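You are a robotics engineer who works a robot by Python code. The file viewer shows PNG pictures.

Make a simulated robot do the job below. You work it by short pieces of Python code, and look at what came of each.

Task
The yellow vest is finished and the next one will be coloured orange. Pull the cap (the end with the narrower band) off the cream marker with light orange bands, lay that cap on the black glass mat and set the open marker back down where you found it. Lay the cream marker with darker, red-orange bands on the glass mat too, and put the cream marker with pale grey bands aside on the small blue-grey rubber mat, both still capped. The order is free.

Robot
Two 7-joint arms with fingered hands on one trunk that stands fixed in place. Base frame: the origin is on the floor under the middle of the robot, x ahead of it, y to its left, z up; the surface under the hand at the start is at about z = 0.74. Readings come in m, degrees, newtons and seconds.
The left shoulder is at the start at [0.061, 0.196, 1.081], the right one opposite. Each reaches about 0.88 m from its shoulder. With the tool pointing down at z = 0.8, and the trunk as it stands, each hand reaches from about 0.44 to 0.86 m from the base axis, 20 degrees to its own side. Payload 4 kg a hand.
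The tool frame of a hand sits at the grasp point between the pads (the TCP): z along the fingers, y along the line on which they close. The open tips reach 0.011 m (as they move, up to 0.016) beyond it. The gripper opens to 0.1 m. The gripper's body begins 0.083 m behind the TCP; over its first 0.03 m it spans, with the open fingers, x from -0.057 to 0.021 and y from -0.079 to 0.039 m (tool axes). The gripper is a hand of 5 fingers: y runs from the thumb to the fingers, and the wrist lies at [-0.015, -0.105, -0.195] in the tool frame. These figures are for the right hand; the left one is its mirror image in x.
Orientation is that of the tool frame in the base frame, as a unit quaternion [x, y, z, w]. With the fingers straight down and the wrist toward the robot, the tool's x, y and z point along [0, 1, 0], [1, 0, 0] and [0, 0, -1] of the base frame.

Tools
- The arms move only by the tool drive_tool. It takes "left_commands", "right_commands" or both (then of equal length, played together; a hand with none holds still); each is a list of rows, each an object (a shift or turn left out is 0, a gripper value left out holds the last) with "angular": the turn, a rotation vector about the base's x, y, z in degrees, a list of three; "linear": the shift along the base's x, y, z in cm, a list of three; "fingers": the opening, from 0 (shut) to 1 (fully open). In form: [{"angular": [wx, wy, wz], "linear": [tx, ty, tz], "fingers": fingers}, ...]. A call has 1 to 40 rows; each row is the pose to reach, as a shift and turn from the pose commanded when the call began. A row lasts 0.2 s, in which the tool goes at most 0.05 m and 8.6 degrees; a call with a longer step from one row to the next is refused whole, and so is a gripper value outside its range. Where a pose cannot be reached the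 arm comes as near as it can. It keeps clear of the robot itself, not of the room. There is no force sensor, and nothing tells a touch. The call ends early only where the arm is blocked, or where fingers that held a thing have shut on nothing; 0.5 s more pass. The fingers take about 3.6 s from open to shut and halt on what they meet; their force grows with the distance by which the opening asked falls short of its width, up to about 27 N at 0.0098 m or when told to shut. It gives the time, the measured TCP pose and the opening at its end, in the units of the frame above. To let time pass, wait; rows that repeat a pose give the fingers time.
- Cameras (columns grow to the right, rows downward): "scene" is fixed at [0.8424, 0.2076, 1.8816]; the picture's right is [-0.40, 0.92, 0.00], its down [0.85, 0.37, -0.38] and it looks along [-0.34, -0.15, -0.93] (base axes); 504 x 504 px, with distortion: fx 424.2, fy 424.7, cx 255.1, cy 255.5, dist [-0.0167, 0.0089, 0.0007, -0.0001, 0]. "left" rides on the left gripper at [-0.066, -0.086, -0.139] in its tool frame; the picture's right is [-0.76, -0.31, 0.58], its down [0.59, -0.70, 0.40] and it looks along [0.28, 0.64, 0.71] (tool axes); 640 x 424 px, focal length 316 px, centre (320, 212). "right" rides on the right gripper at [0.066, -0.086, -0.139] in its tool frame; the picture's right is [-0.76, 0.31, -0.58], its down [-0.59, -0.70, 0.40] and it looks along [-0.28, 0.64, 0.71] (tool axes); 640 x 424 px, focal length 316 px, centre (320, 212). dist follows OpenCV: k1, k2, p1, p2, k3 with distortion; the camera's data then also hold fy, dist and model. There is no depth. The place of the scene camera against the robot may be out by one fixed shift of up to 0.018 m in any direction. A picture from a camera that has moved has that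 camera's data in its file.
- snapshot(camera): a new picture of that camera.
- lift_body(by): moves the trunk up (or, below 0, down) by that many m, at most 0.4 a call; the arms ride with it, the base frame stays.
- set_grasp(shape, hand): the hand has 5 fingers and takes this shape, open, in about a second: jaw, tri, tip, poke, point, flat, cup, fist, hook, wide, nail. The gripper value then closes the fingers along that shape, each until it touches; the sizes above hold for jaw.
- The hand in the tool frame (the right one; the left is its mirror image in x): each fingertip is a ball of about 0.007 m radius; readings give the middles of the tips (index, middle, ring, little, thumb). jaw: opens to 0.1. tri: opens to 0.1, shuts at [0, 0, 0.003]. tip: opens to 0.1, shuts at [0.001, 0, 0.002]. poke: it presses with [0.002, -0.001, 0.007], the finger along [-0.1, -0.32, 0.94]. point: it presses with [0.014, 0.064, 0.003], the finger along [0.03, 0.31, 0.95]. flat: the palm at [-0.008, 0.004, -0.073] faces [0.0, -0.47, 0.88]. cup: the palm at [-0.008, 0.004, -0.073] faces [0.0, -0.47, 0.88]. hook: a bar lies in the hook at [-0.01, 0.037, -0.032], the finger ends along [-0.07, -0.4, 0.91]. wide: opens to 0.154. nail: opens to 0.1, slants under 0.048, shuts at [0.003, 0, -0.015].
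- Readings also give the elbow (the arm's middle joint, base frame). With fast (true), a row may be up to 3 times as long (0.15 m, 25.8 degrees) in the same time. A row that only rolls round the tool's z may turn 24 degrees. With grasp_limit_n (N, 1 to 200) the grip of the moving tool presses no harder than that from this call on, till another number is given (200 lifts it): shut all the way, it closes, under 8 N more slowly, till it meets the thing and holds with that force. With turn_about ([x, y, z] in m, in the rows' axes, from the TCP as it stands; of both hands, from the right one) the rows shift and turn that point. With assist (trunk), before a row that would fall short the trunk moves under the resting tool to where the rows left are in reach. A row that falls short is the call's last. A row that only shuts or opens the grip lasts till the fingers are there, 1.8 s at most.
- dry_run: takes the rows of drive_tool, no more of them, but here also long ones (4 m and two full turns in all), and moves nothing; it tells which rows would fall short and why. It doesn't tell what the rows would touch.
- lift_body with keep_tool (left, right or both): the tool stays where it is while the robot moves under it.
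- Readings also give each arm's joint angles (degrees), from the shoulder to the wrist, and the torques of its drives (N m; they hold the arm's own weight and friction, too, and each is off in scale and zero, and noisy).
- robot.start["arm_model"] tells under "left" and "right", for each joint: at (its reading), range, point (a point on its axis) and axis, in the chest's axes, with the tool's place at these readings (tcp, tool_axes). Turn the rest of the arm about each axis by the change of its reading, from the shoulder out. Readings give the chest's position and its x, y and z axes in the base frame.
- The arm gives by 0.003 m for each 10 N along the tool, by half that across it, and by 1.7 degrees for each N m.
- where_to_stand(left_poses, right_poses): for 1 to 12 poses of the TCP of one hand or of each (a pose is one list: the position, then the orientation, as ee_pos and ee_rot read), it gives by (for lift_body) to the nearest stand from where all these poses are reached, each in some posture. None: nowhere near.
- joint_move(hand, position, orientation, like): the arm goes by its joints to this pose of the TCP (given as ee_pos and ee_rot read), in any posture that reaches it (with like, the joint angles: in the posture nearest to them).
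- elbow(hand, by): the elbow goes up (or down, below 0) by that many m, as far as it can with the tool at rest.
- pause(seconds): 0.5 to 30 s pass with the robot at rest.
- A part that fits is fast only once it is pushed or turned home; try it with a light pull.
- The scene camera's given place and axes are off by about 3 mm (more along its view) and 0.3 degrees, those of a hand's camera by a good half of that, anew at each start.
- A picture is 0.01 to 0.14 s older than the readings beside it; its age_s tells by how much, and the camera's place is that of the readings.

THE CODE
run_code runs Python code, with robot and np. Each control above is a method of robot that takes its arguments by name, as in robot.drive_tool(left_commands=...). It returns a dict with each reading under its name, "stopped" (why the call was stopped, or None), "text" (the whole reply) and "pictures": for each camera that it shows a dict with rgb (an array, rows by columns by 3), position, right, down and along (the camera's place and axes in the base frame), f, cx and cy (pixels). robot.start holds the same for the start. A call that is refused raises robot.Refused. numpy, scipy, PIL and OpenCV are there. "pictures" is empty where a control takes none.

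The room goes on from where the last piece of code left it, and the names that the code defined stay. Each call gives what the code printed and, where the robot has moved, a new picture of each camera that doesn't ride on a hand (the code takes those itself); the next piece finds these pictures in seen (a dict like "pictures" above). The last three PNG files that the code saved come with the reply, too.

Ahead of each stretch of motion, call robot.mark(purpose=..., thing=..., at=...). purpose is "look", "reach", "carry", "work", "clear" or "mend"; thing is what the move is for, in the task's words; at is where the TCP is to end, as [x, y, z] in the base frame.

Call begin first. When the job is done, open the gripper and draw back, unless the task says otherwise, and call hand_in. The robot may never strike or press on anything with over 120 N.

Request:
begin()

```text
The code runs in /workdir/runs/start0.
clock: 0.0
left_ee_pos: [0.4895, 0.2822, 1.1189]
left_ee_rot: [0.707, 0.707, 0.0, 0.0]
left_gripper_width: 0.0999
left_shape: jaw
left_fingertips: [[-0.0056, 0.0556, 0.0], [0.0114, 0.0577, 0.0037], [0.0282, 0.0578, 0.0], [0.0433, 0.0536, -0.0206], [-0.0002, -0.0581, 0.0031]]
left_joint angles: [88.2, 55.2, -31.0, 114.0, 73.0, -115.2, 41.7]
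left_joint torques: [13.82, 2.55, 4.62, 0.5, -0.64, 0.84, 0.08]
left_elbow: [0.272, 0.4679, 1.0722]
right_ee_pos: [0.503, -0.133, 1.1009]
right_ee_rot: [0.707, 0.707, -0.001, -0.001]
right_gripper_width: 0.0999
right_shape: jaw
right_fingertips: [[0.0059, 0.0552, -0.0001], [-0.0111, 0.0563, 0.0042], [-0.0283, 0.0567, 0.0003], [-0.0425, 0.0534, -0.0213], [-0.0003, -0.0581, 0.003]]
right_joint angles: [97.7, 38.5, -48.7, 115.8, 69.3, -115.2, 62.2]
right_joint torques: [15.88, -0.11, 7.41, -2.85, -0.72, 0.16, 0.04]
right_elbow: [0.3434, -0.3923, 1.0988]
trunk travel left (down, up): [-0.28, 0.467]
chest position: [0.0424, 0.0008, 1.0825]
chest axes: [[0.9904, -0.0002, -0.1384], [0.0002, 1.0, -0.0001], [0.1384, 0.0, 0.9904]]
at 0 s; pictures: scene
```

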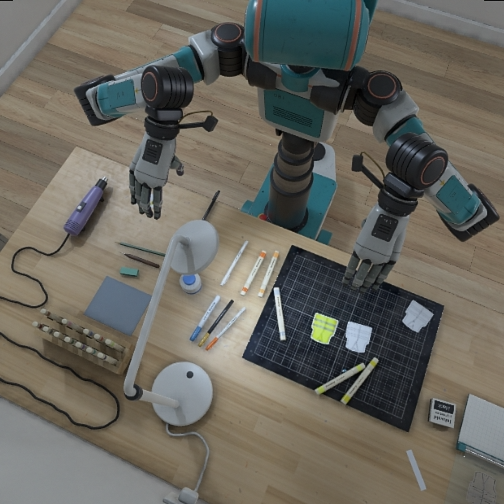

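```python
from PIL import Image
import cv2, json
print(robot.start.keys())
print(robot.start['arm_model'])
P={}
for c in ['scene','left','right']:
    r=robot.snapshot(camera=c)
    p=r['pictures'][c]; P[c]=p
    print(c,{k:v for k,v in p.items() if k!='rgb'})
im=Image.fromarray(P['scene']['rgb'])
im.crop((150,200,350,400)).resize((1200,1200),Image.LANCZOS).save('a.png')
Image.fromarray(P['left']['rgb']).resize((1280,848),Image.LANCZOS).save('l.png')
Image.fromarray(P['right']['rgb']).resize((1280,848),Image.LANCZOS).save('r.png')
```

```text
dict_keys(['stopped', 'text', 'clock', 'left_ee_pos', 'left_ee_rot', 'left_gripper_width', 'left_shape', 'left_fingertips', 'left_joint angles', 'left_joint torques', 'left_elbow', 'right_ee_pos', 'right_ee_rot', 'right_gripper_width', 'right_shape', 'right_fingertips', 'right_joint angles', 'right_joint torques', 'right_elbow', 'trunk travel left (down, up)', 'chest position', 'chest axes', 'pictures', 'arm_model'])
{'left': {'at': [88.24, 55.23, -30.96, 114.0, 73.0, -115.17, 41.71], 'range': [[-66.0, 170.0], [-23.0, 147.0], [-147.0, 147.0], [2.0, 144.0], [-164.0, 164.0], [-115.0, 115.0], [-172.0, 172.0]], 'point': [[0.0195, 0.1252, 0.0003], [0.0195, 0.1961, 0.0003], [0.0782, 0.2807, -0.0015], [0.2287, 0.4691, 0.02], [0.2681, 0.4273, 0.1089], [0.3064, 0.2976, 0.2766], [0.3453, 0.2976, 0.2377]], 'axis': [[0.0, -1.0, -0.0001], [0.0303, -0.0001, 0.9995], [-0.57, -0.8215, 0.0172], [0.6886, -0.489, -0.5355], [-0.1777, 0.6022, -0.7783], [-0.471, -0.7465, -0.47], [-0.7065, 0.0001, 0.7078]], 'slides': [False, False, False, False, False, False, False], 'tcp': [0.4376, 0.2826, 0.0981], 'tool_axes': [[0.0001, 1.0, 0.0], [0.9904, -0.0001, 0.1383], [0.1383, 0.0, -0.9904]]}, 'right': {'at': [97.71, 38.5, -48.7, 115.82, 69.27, -115.17, 62.17], 'range':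 [[-66.0, 170.0], [-23.0, 147.0], [-147.0, 147.0], [2.0, 144.0], [-164.0, 164.0], [-115.0, 115.0], [-172.0, 172.0]], 'point': [[0.0195, -0.1253, 0.0002], [0.0195, -0.1962, 0.0002], [0.0993, -0.2603, 0.0111], [0.297, -0.392, 0.0582], [0.3232, -0.3201, 0.1313], [0.3231, -0.1477, 0.2605], [0.3619, -0.1478, 0.2216]], 'axis': [[0.0, -1.0, -0.0001], [0.1346, 0.0001, -0.9909], [0.7755, -0.6225, 0.1053], [-0.5082, -0.5165, 0.6891], [-0.0005, 0.8003, 0.5996], [0.6256, -0.4675, 0.6245], [0.7063, -0.0006, -0.708]], 'slides': [False, False, False, False, False, False, False], 'tcp': [0.4542, -0.1328, 0.0819], 'tool_axes': [[0.0009, 1.0, 0.0001], [0.9904, -0.001, 0.138], [0.138, 0.0, -0.9904]]}}
scene {'position': array([0.8424, 0.2076, 1.8816]), 'right': array([-0.402 ,  0.9156,  0.    ]), 'down': array([ 0.8483,  0.3725, -0.3763]), 'along': array([-0.3445, -0.1513, -0.9265]), 'f': 424.2, 'cx': 255.1, 'cy': 255.5, 'fy': 424.7, 'dist': array([-0.0167,  0.0089,  0.0007, -0.0001,  0.    ]), 'model': 'radial', 'age_s': 0.112}
left {'position': array([0.4028, 0.2174, 1.2599]), 'right': array([-0.3067, -0.7561, -0.5783]), 'down': array([-0.7027,  0.5897, -0.3982]), 'along': array([ 0.642 ,  0.2842, -0.7121]), 'f': 316.5, 'cx': 320.0, 'cy': 212.0, 'age_s': 0.118}
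right {'position': array([ 0.4188, -0.0675,  1.2403]), 'right': array([ 0.306 , -0.7568,  0.5776]), 'down': array([-0.7047, -0.588 , -0.3971]), 'along': array([ 0.6401, -0.2856, -0.7133]), 'f': 316.5, 'cx': 320.0, 'cy': 212.0, 'age_s': 0.112}
at 0 s; pictures: a.png, l.png, r.png
```

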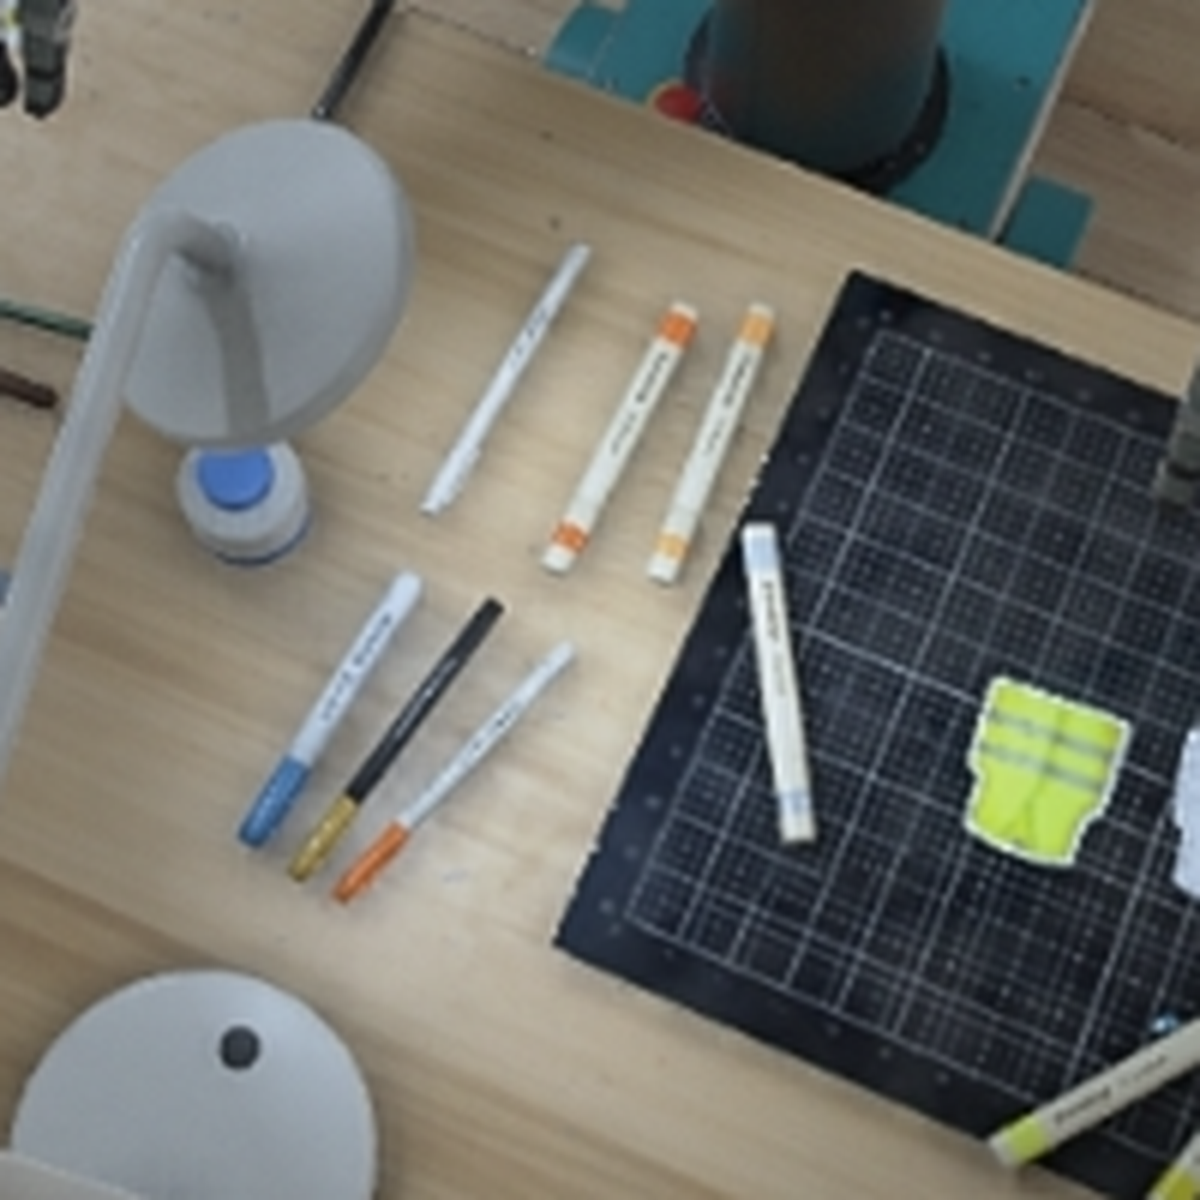

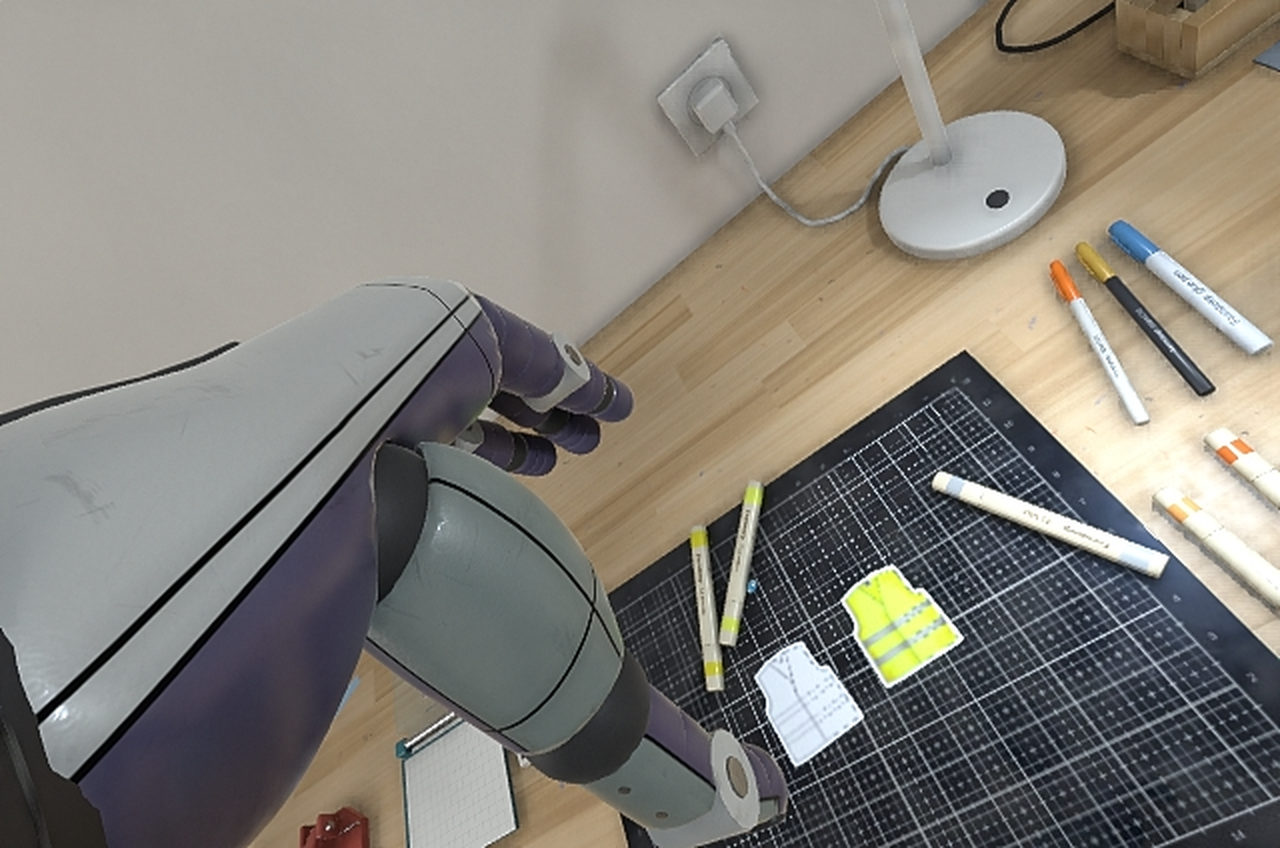

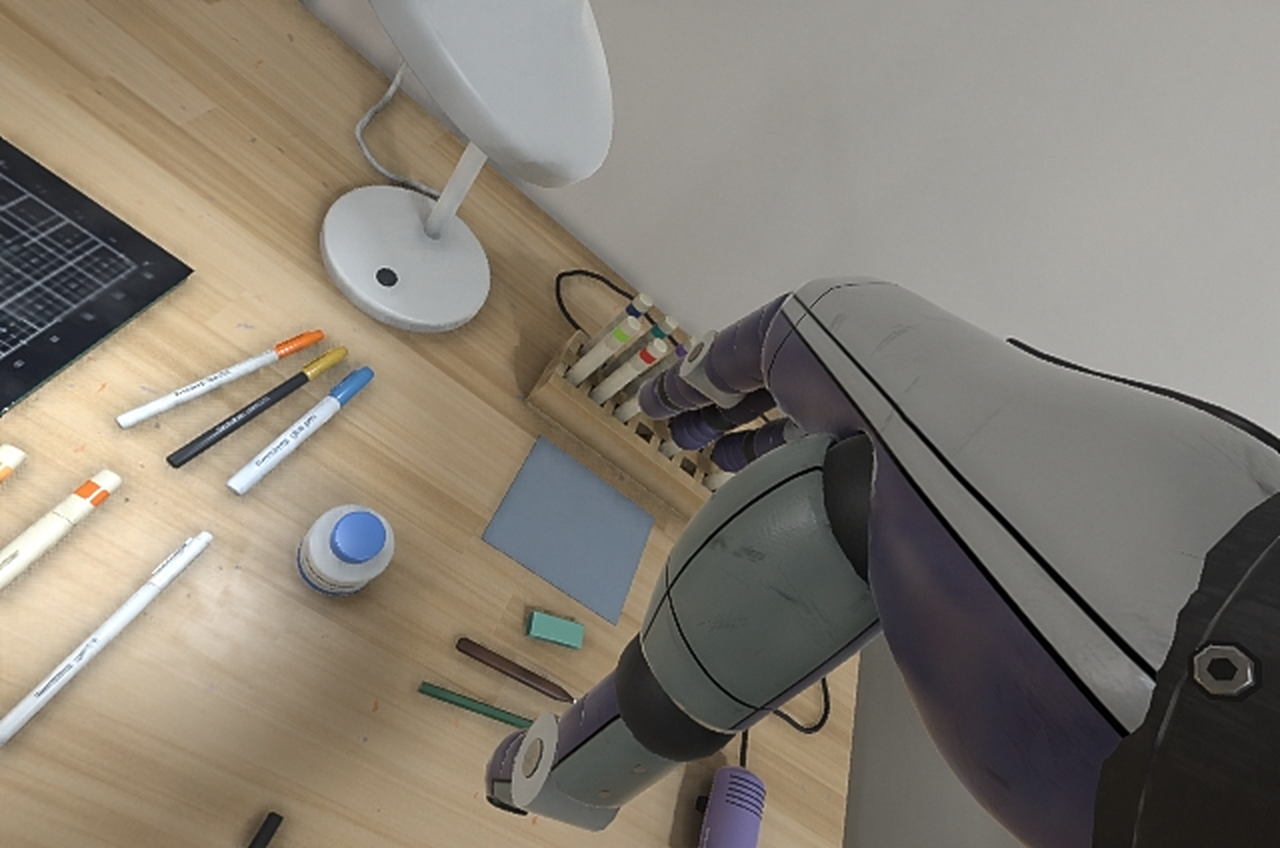

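```python
from scipy.spatial.transform import Rotation as R, Slerp
np.set_printoptions(precision=4,suppress=True,linewidth=160)
def ray(p,u,v):
    if 'dist' in p:
        K=np.array([[p['f'],0,p['cx']],[0,p['fy'],p['cy']],[0,0,1]])
        x,y=cv2.undistortPoints(np.array([[[u,v]]],float),K,np.array(p['dist']))[0,0]
    else:
        x,y=(u-p['cx'])/p['f'],(v-p['cy'])/p['f']
    d=x*np.array(p['right'])+y*np.array(p['down'])+np.array(p['along'])
    return np.array(p['position']),d/np.linalg.norm(d)
def onz(p,u,v,z):
    o,d=ray(p,u,v); return o+d*(z-o[2])/d[2]
def proj(p,X):
    X=np.atleast_2d(X)-p['position']
    c=np.stack([X@p['right'],X@p['down'],X@p['along']],1)
    if 'dist' in p:
        K=np.array([[p['f'],0,p['cx']],[0,p['fy'],p['cy']],[0,0,1]])
        return cv2.projectPoints(c,np.zeros(3),np.zeros(3),K,np.array(p['dist']))[0][:,0]
    return c[:,:2]/c[:,2:]*p['f']+[p['cx'],p['cy']]
def tri(*obs):
    A=np.zeros((3,3));b=np.zeros(3);rs=[]
    for p,u,v in obs:
        o,d=ray(p,u,v);M=np.eye(3)-np.outer(d,d);A+=M;b+=M@o;rs.append((M,o))
    X=np.linalg.solve(A,b)
    return X,[round(float(np.linalg.norm(M@(X-o))),4) for M,o in rs]
def ortho(p,x0,x1,y0,y1,z,res=0.0005,grid=0.05):
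    # picture: up = +x, left = +y
    xs=np.arange(x1,x0,-res);ys=np.arange(y1,y0,-res)
    Y,X=np.meshgrid(ys,xs)
    uv=proj(p,np.stack([X.ravel(),Y.ravel(),np.full(X.size,z)],1)).astype(np.float32)
    im=cv2.remap(p['rgb'],uv[:,0].reshape(X.shape),uv[:,1].reshape(X.shape),cv2.INTER_CUBIC)
    if grid:
        for g in np.arange(np.ceil(x0/grid)*grid,x1,grid):
            r=int(round((x1-g)/res));cv2.line(im,(0,r),(im.shape[1],r),(0,255,255),1);cv2.putText(im,'%.2f'%g,(2,r-2),0,0.45,(255,0,0),1)
        for g in np.arange(np.ceil(y0/grid)*grid,y1,grid):
            c=int(round((y1-g)/res));cv2.line(im,(c,0),(c,im.shape[0]),(0,255,255),1);cv2.putText(im,'%.2f'%g,(c+2,12),0,0.45,(255,0,0),1)
    return im
S,L,Rr=P['scene'],P['left'],P['right']
s=lambda u,v:(S,150+(u+.5)/6-.5,200+(v+.5)/6-.5)
l=lambda u,v:(L,(u+.5)/2-.5,(v+.5)/2-.5)
rr=lambda u,v:(Rr,(u+.5)/2-.5,(v+.5)/2-.5)
print('mat corner',tri(s(553,942),l(966,350),rr(194,271)),tri(l(966,350),rr(194,271)))
print('lamp button',tri(s(239,1047),l(997,199),rr(387,277)),tri(l(997,199),rr(387,277)))
print('red cap end',tri(s(553,570),l(1211,435),rr(114,475)),tri(l(1211,435),rr(114,475)))
print('black pen end',tri(s(495,602),l(1208,390),rr(171,462)),tri(l(1208,390),rr(171,462)))
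print('orange pen tip',tri(s(337,898),l(1055,262),rr(323,334)),tri(l(1055,262),rr(323,334)))
Image.fromarray(ortho(S,0.2,0.95,-0.55,0.6,0.745,0.001)).save('a.png')
Image.fromarray(S['rgb']).resize((1512,1512),Image.LANCZOS).save('b.png')
```

```text
mat corner (array([0.6996, 0.1165, 0.7562]), [0.0102, 0.0097, 0.0006]) (array([0.7093, 0.1234, 0.7399]), [0.0002, 0.0002])
lamp button (array([0.7953, 0.0155, 0.7708]), [0.0115, 0.0095, 0.0022]) (array([0.806 , 0.0202, 0.7571]), [0.0005, 0.0005])
red cap end (array([0.5475, 0.0485, 0.7549]), [0.0119, 0.0106, 0.0023]) (array([0.5529, 0.0542, 0.7378]), [0.001, 0.001])
black pen end (array([0.5719, 0.0302, 0.7566]), [0.0113, 0.0094, 0.0024]) (array([0.5767, 0.0353, 0.7429]), [0.0006, 0.0006])
orange pen tip (array([0.7208, 0.0223, 0.7538]), [0.0108, 0.0092, 0.0017]) (array([0.7298, 0.0267, 0.7396]), [0.0001, 0.0001])
at 0 s; pictures: a.png, b.png
```

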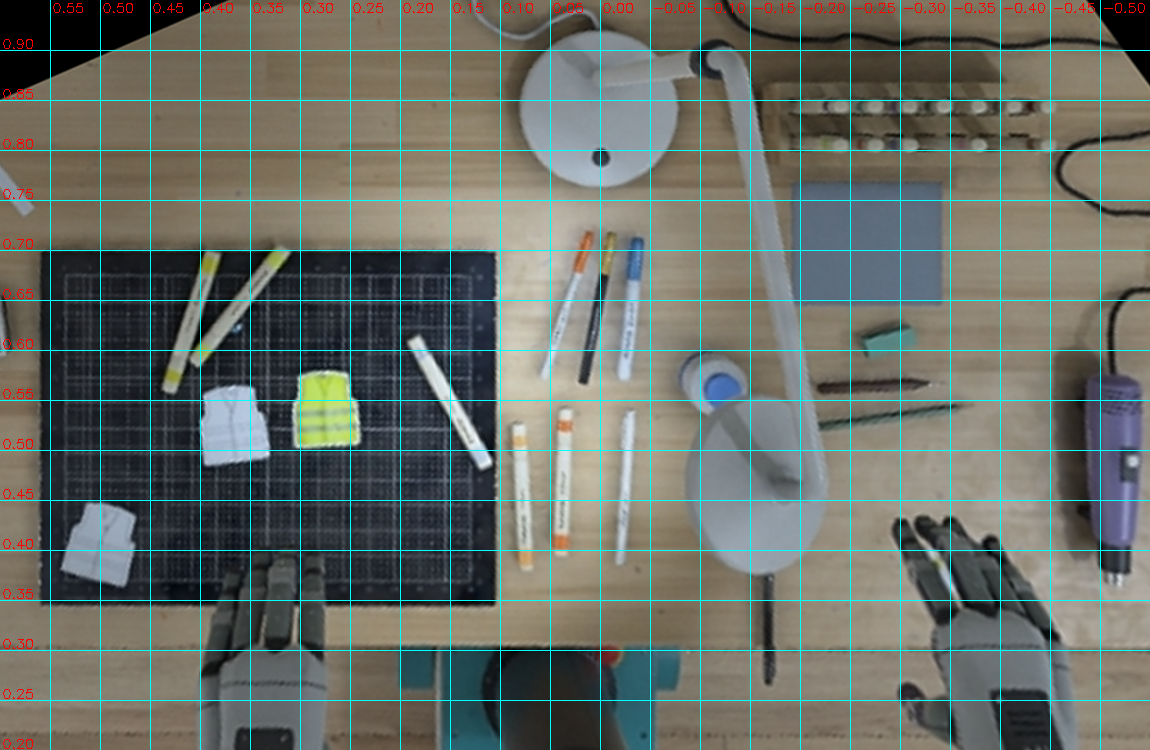

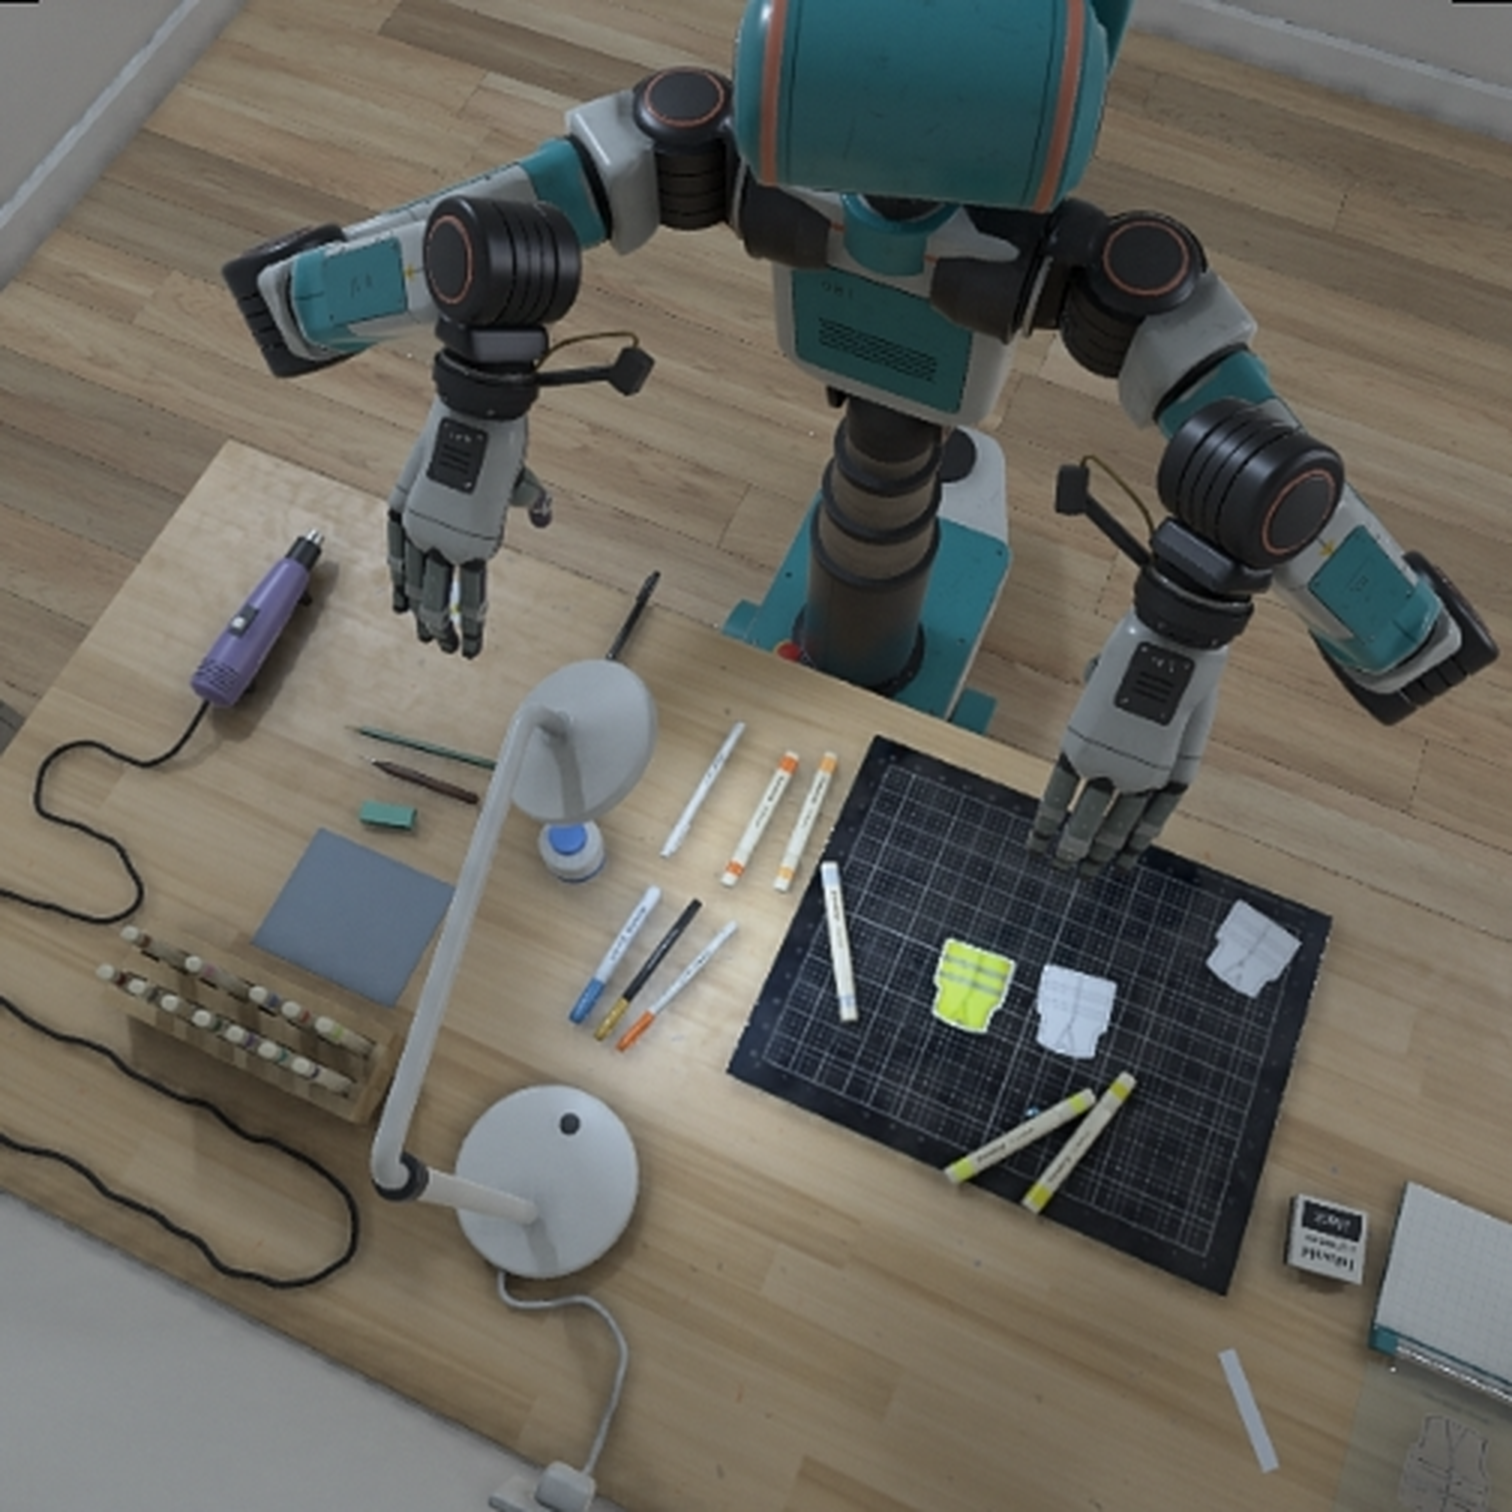

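```python
from scipy.optimize import least_squares
s3=lambda u,v:(S,(u+.5)/3-.5,(v+.5)/3-.5)
obs=[[s(553,942),l(966,350),rr(194,271)],[s(239,1047),l(997,199),rr(387,277)],[s(553,570),l(1211,435),rr(114,475)],[s(495,602),l(1208,390),rr(171,462)],[s(337,898),l(1055,262),rr(323,334)],
[s3(321,828),rr(615,623)],[s3(252,943),rr(654,520)],[s3(393,1005),rr(541,435)],[s(236,474),rr(359,535)],[s(758,525),l(1163,567)],[s(800,838),l(935,480)],[s3(389,814),rr(556,627)]]
def res(d):
    S2=dict(S);S2['position']=S['position']+d;out=[]
    for o in obs:
        o2=[(S2,)+o[0][1:]]+o[1:]
        X,_=tri(*o2)
        for p,u,v in o2: out+=list(proj(p,X)[0]-[u,v])
    return np.array(out+list(d/0.03))
f=least_squares(res,np.zeros(3));print(f.x,np.std(f.fun))
dS=f.x
def fix(p):
    q=dict(p);q['position']=np.array(p['position'])+dS;return q
S2=fix(S)
for o in obs: print(tri((S2,)+o[0][1:],*o[1:]))
Image.fromarray(S['rgb']).crop((100,190,260,440)).resize((960,1500),Image.LANCZOS).save('a.png')
Image.fromarray(Rr['rgb']).crop((140,0,340,180)).resize((1200,1080),Image.LANCZOS).save('b.png')
Image.fromarray(L['rgb']).crop((450,190,640,320)).resize((1520,1040),Image.LANCZOS).save('c.png')
```

```text
[0.0131 0.02   0.005 ] 0.2844073824215602
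(array([0.7091, 0.1237, 0.74  ]), [0.0007, 0.0003, 0.0005])
(array([0.8061, 0.0203, 0.757 ]), [0.0002, 0.0005, 0.0005])
(array([0.5525, 0.0539, 0.7387]), [0.0005, 0.0011, 0.001])
(array([0.5775, 0.0352, 0.7412]), [0.0005, 0.001, 0.0005])
(array([0.73  , 0.0271, 0.7391]), [0.0008, 0.0006, 0.0003])
(array([ 0.6567, -0.3251,  0.7369]), [0.0006, 0.0006])
(array([ 0.7793, -0.3279,  0.7326]), [0.0001, 0.0001])
(array([ 0.7771, -0.1763,  0.7396]), [0.0002, 0.0002])
(array([ 0.5831, -0.0895,  0.7917]), [0.0003, 0.0003])
(array([0.4955, 0.1338, 0.7456]), [0.0003, 0.0003])
(array([0.6237, 0.2084, 0.7471]), [0.001, 0.001])
(array([ 0.62  , -0.2685,  0.7467]), [0.0004, 0.0004])
at 0 s; pictures: a.png, b.png, c.png
```

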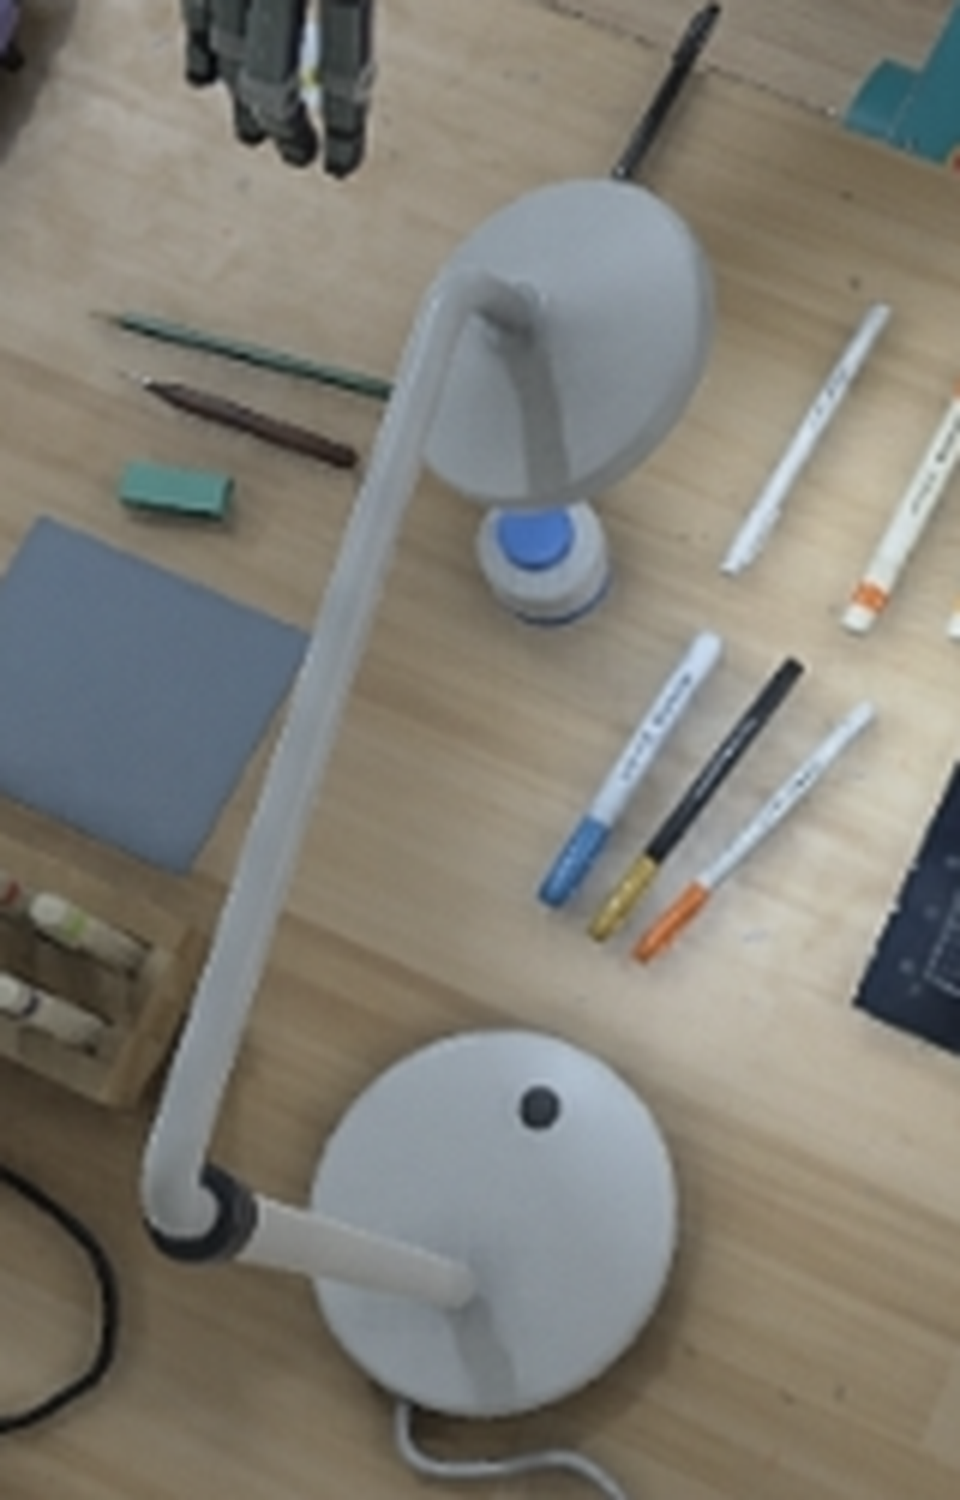

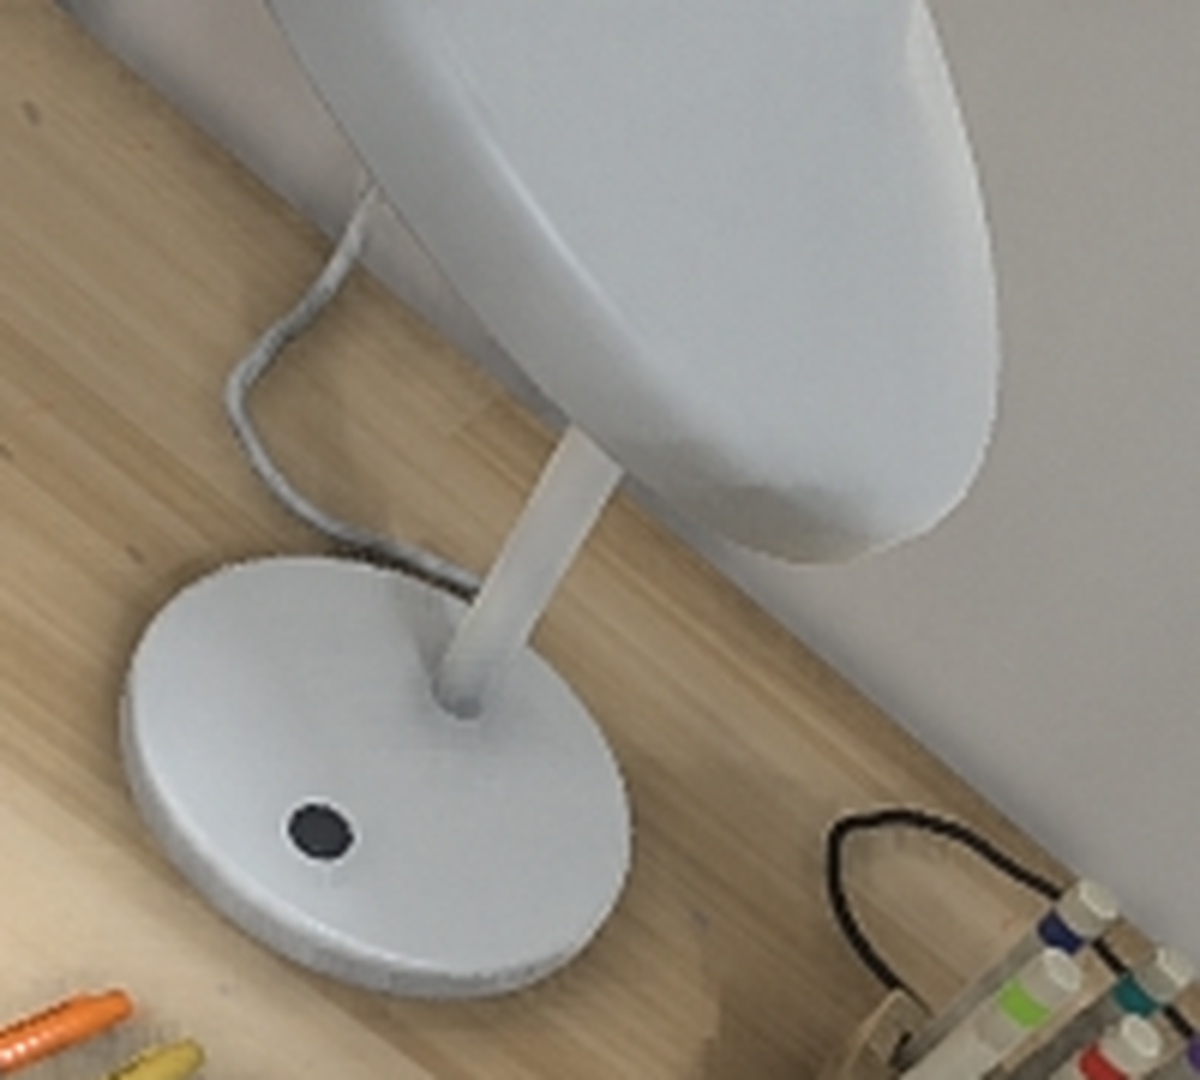

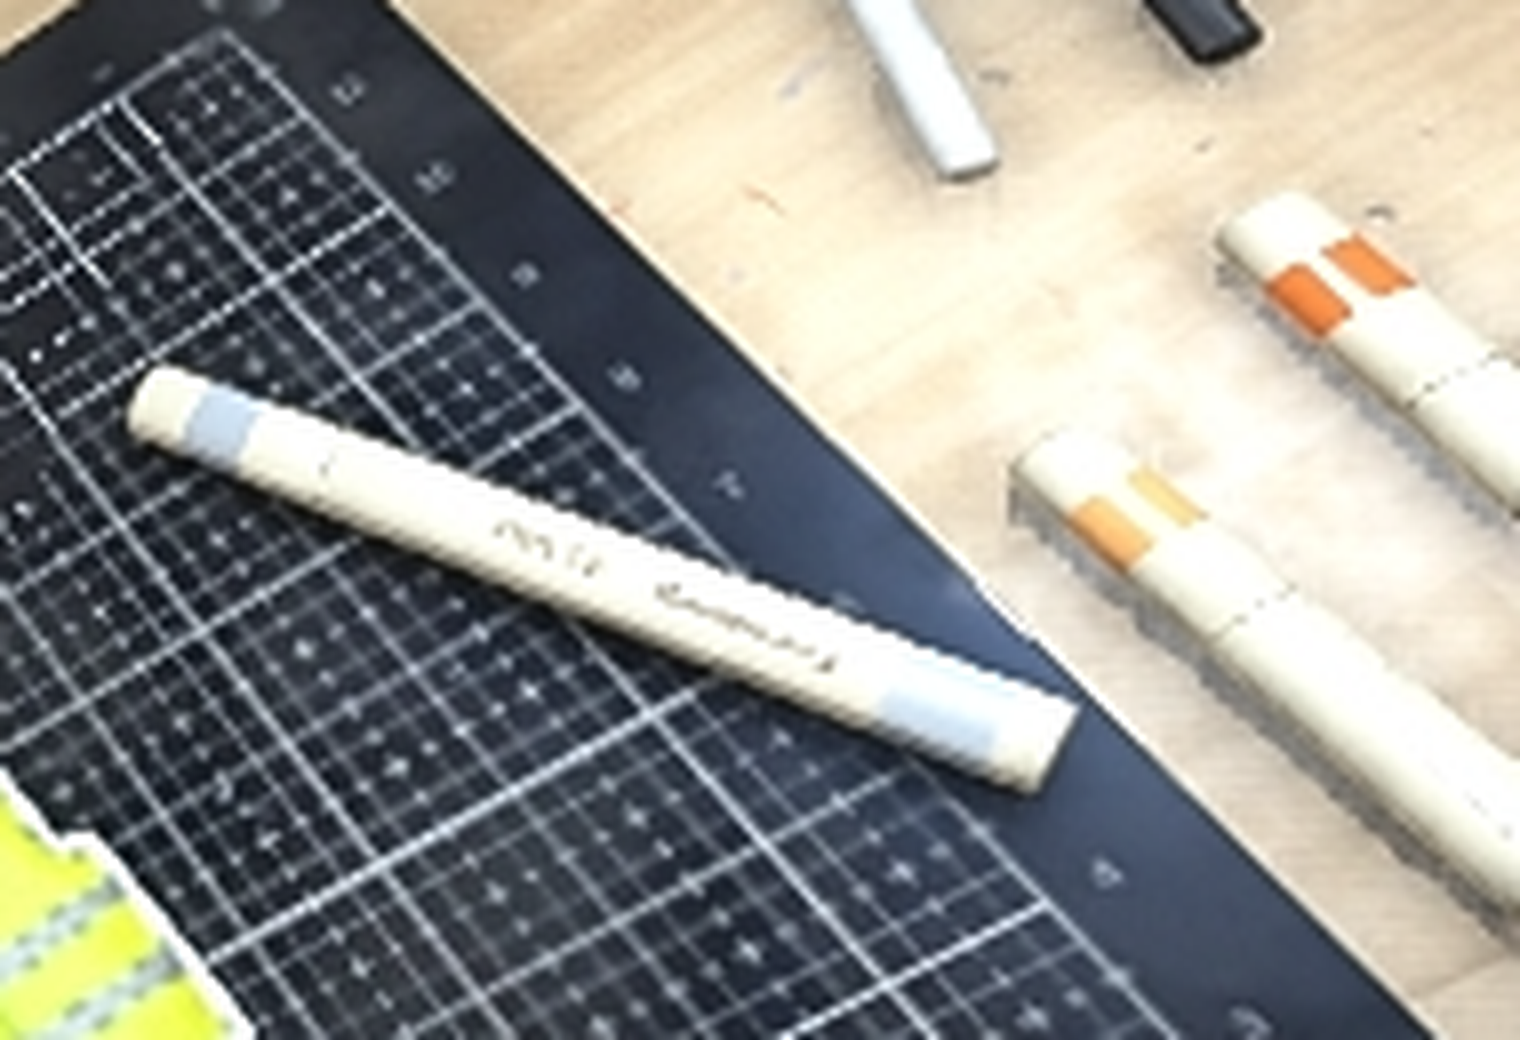

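```python
sa=lambda u,v:(100+(u+.5)/6-.5,190+(v+.5)/6-.5)
rb=lambda u,v:(140+(u+.5)/6-.5,(v+.5)/6-.5)
oS=np.array([sa(*q) for q in [(590,178),(660,195),(700,240),(715,305),(700,380),(655,450),(590,495),(520,507),(460,492),(425,460),(470,240),(525,195)]])
oR=np.array([rb(*q) for q in [(265,0),(330,115),(400,220),(480,330),(570,425),(680,515),(750,552),(810,565),(900,542),(970,490),(995,420),(1000,340)]])
def disc(x):
    c=x[:3];n=np.array([x[3],x[4],1]);n/=np.linalg.norm(n);r=x[5];h=x[6]
    a=np.cross(n,[0,1,0]);a/=np.linalg.norm(a);b=np.cross(n,a)
    t=np.linspace(0,2*np.pi,90,endpoint=False)
    ring=r*(np.outer(np.cos(t),a)+np.outer(np.sin(t),b))
    return np.vstack([c+ring+n*h/2,c+ring-n*h/2])
from scipy.spatial import ConvexHull
def res(x):
    out=[]
    for p,o in((S2,oS),(Rr,oR)):
        H=ConvexHull(proj(p,disc(x)))
        out+=list((o@H.equations[:,:2].T+H.equations[:,2]).max(1))
    return out
for z in(1.05,1.15,1.2):
    c=onz(S2,*sa(560,340),z)
    f=least_squares(res,list(c)+[0,0,0.06,0.015]);print(f.x,np.std(f.fun))
lampx=f.x
print('post foot',tri((S2,*sa(465,1285)),(Rr,*rb(462,697)),l(939,158)))
for z in (1.0,1.05,1.1,1.15,1.2,1.25):
    print(z,onz(S2,*sa(195,1215),z),onz(S2,*sa(175,1190),z),onz(S2,*sa(455,295),z),onz(S2,*sa(520,315),z))
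Image.fromarray(ortho(S2,0.33,0.75,-0.15,0.35,0.745,0.0004)).save('a.png')
Image.fromarray(ortho(L,0.43,0.75,-0.05,0.35,0.745,0.0003)).save('b.png')
Image.fromarray(ortho(Rr,0.35,0.9,-0.45,0.15,0.738,0.0005)).save('c.png')
```

```text
[ 0.5901 -0.0334  1.0849  0.0714  0.0233  0.0618 -0.    ] 14.248981440787363
[ 0.609  -0.0137  1.1394  0.141  -0.4793  0.0571  0.0084] 0.508800322657332
[ 0.609  -0.0137  1.1394  0.141  -0.4793  0.0571  0.0084] 0.508800350917059
post foot (array([0.8844, 0.0222, 0.76  ]), [0.0035, 0.0034, 0.0026])
1.0 [ 0.8941 -0.0241  1.    ] [ 0.8899 -0.0342  1.    ] [ 0.5613 -0.1012  1.    ] [ 0.5588 -0.0746  1.    ]
1.05 [ 0.8919 -0.0099  1.05  ] [ 0.8879 -0.0194  1.05  ] [ 0.5779 -0.0827  1.05  ] [ 0.5755 -0.0576  1.05  ]
1.1 [0.8898 0.0043 1.1   ] [ 0.886  -0.0047  1.1   ] [ 0.5945 -0.0641  1.1   ] [ 0.5922 -0.0405  1.1   ]
1.15 [0.8876 0.0185 1.15  ] [0.884  0.0101 1.15  ] [ 0.6111 -0.0456  1.15  ] [ 0.609  -0.0235  1.15  ]
1.2 [0.8854 0.0327 1.2   ] [0.8821 0.0249 1.2   ] [ 0.6277 -0.0271  1.2   ] [ 0.6257 -0.0064  1.2   ]
1.25 [0.8832 0.0469 1.25  ] [0.8802 0.0396 1.25  ] [ 0.6443 -0.0085  1.25  ] [0.6424 0.0106 1.25  ]
at 0 s; pictures: a.png, b.png, c.png
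```

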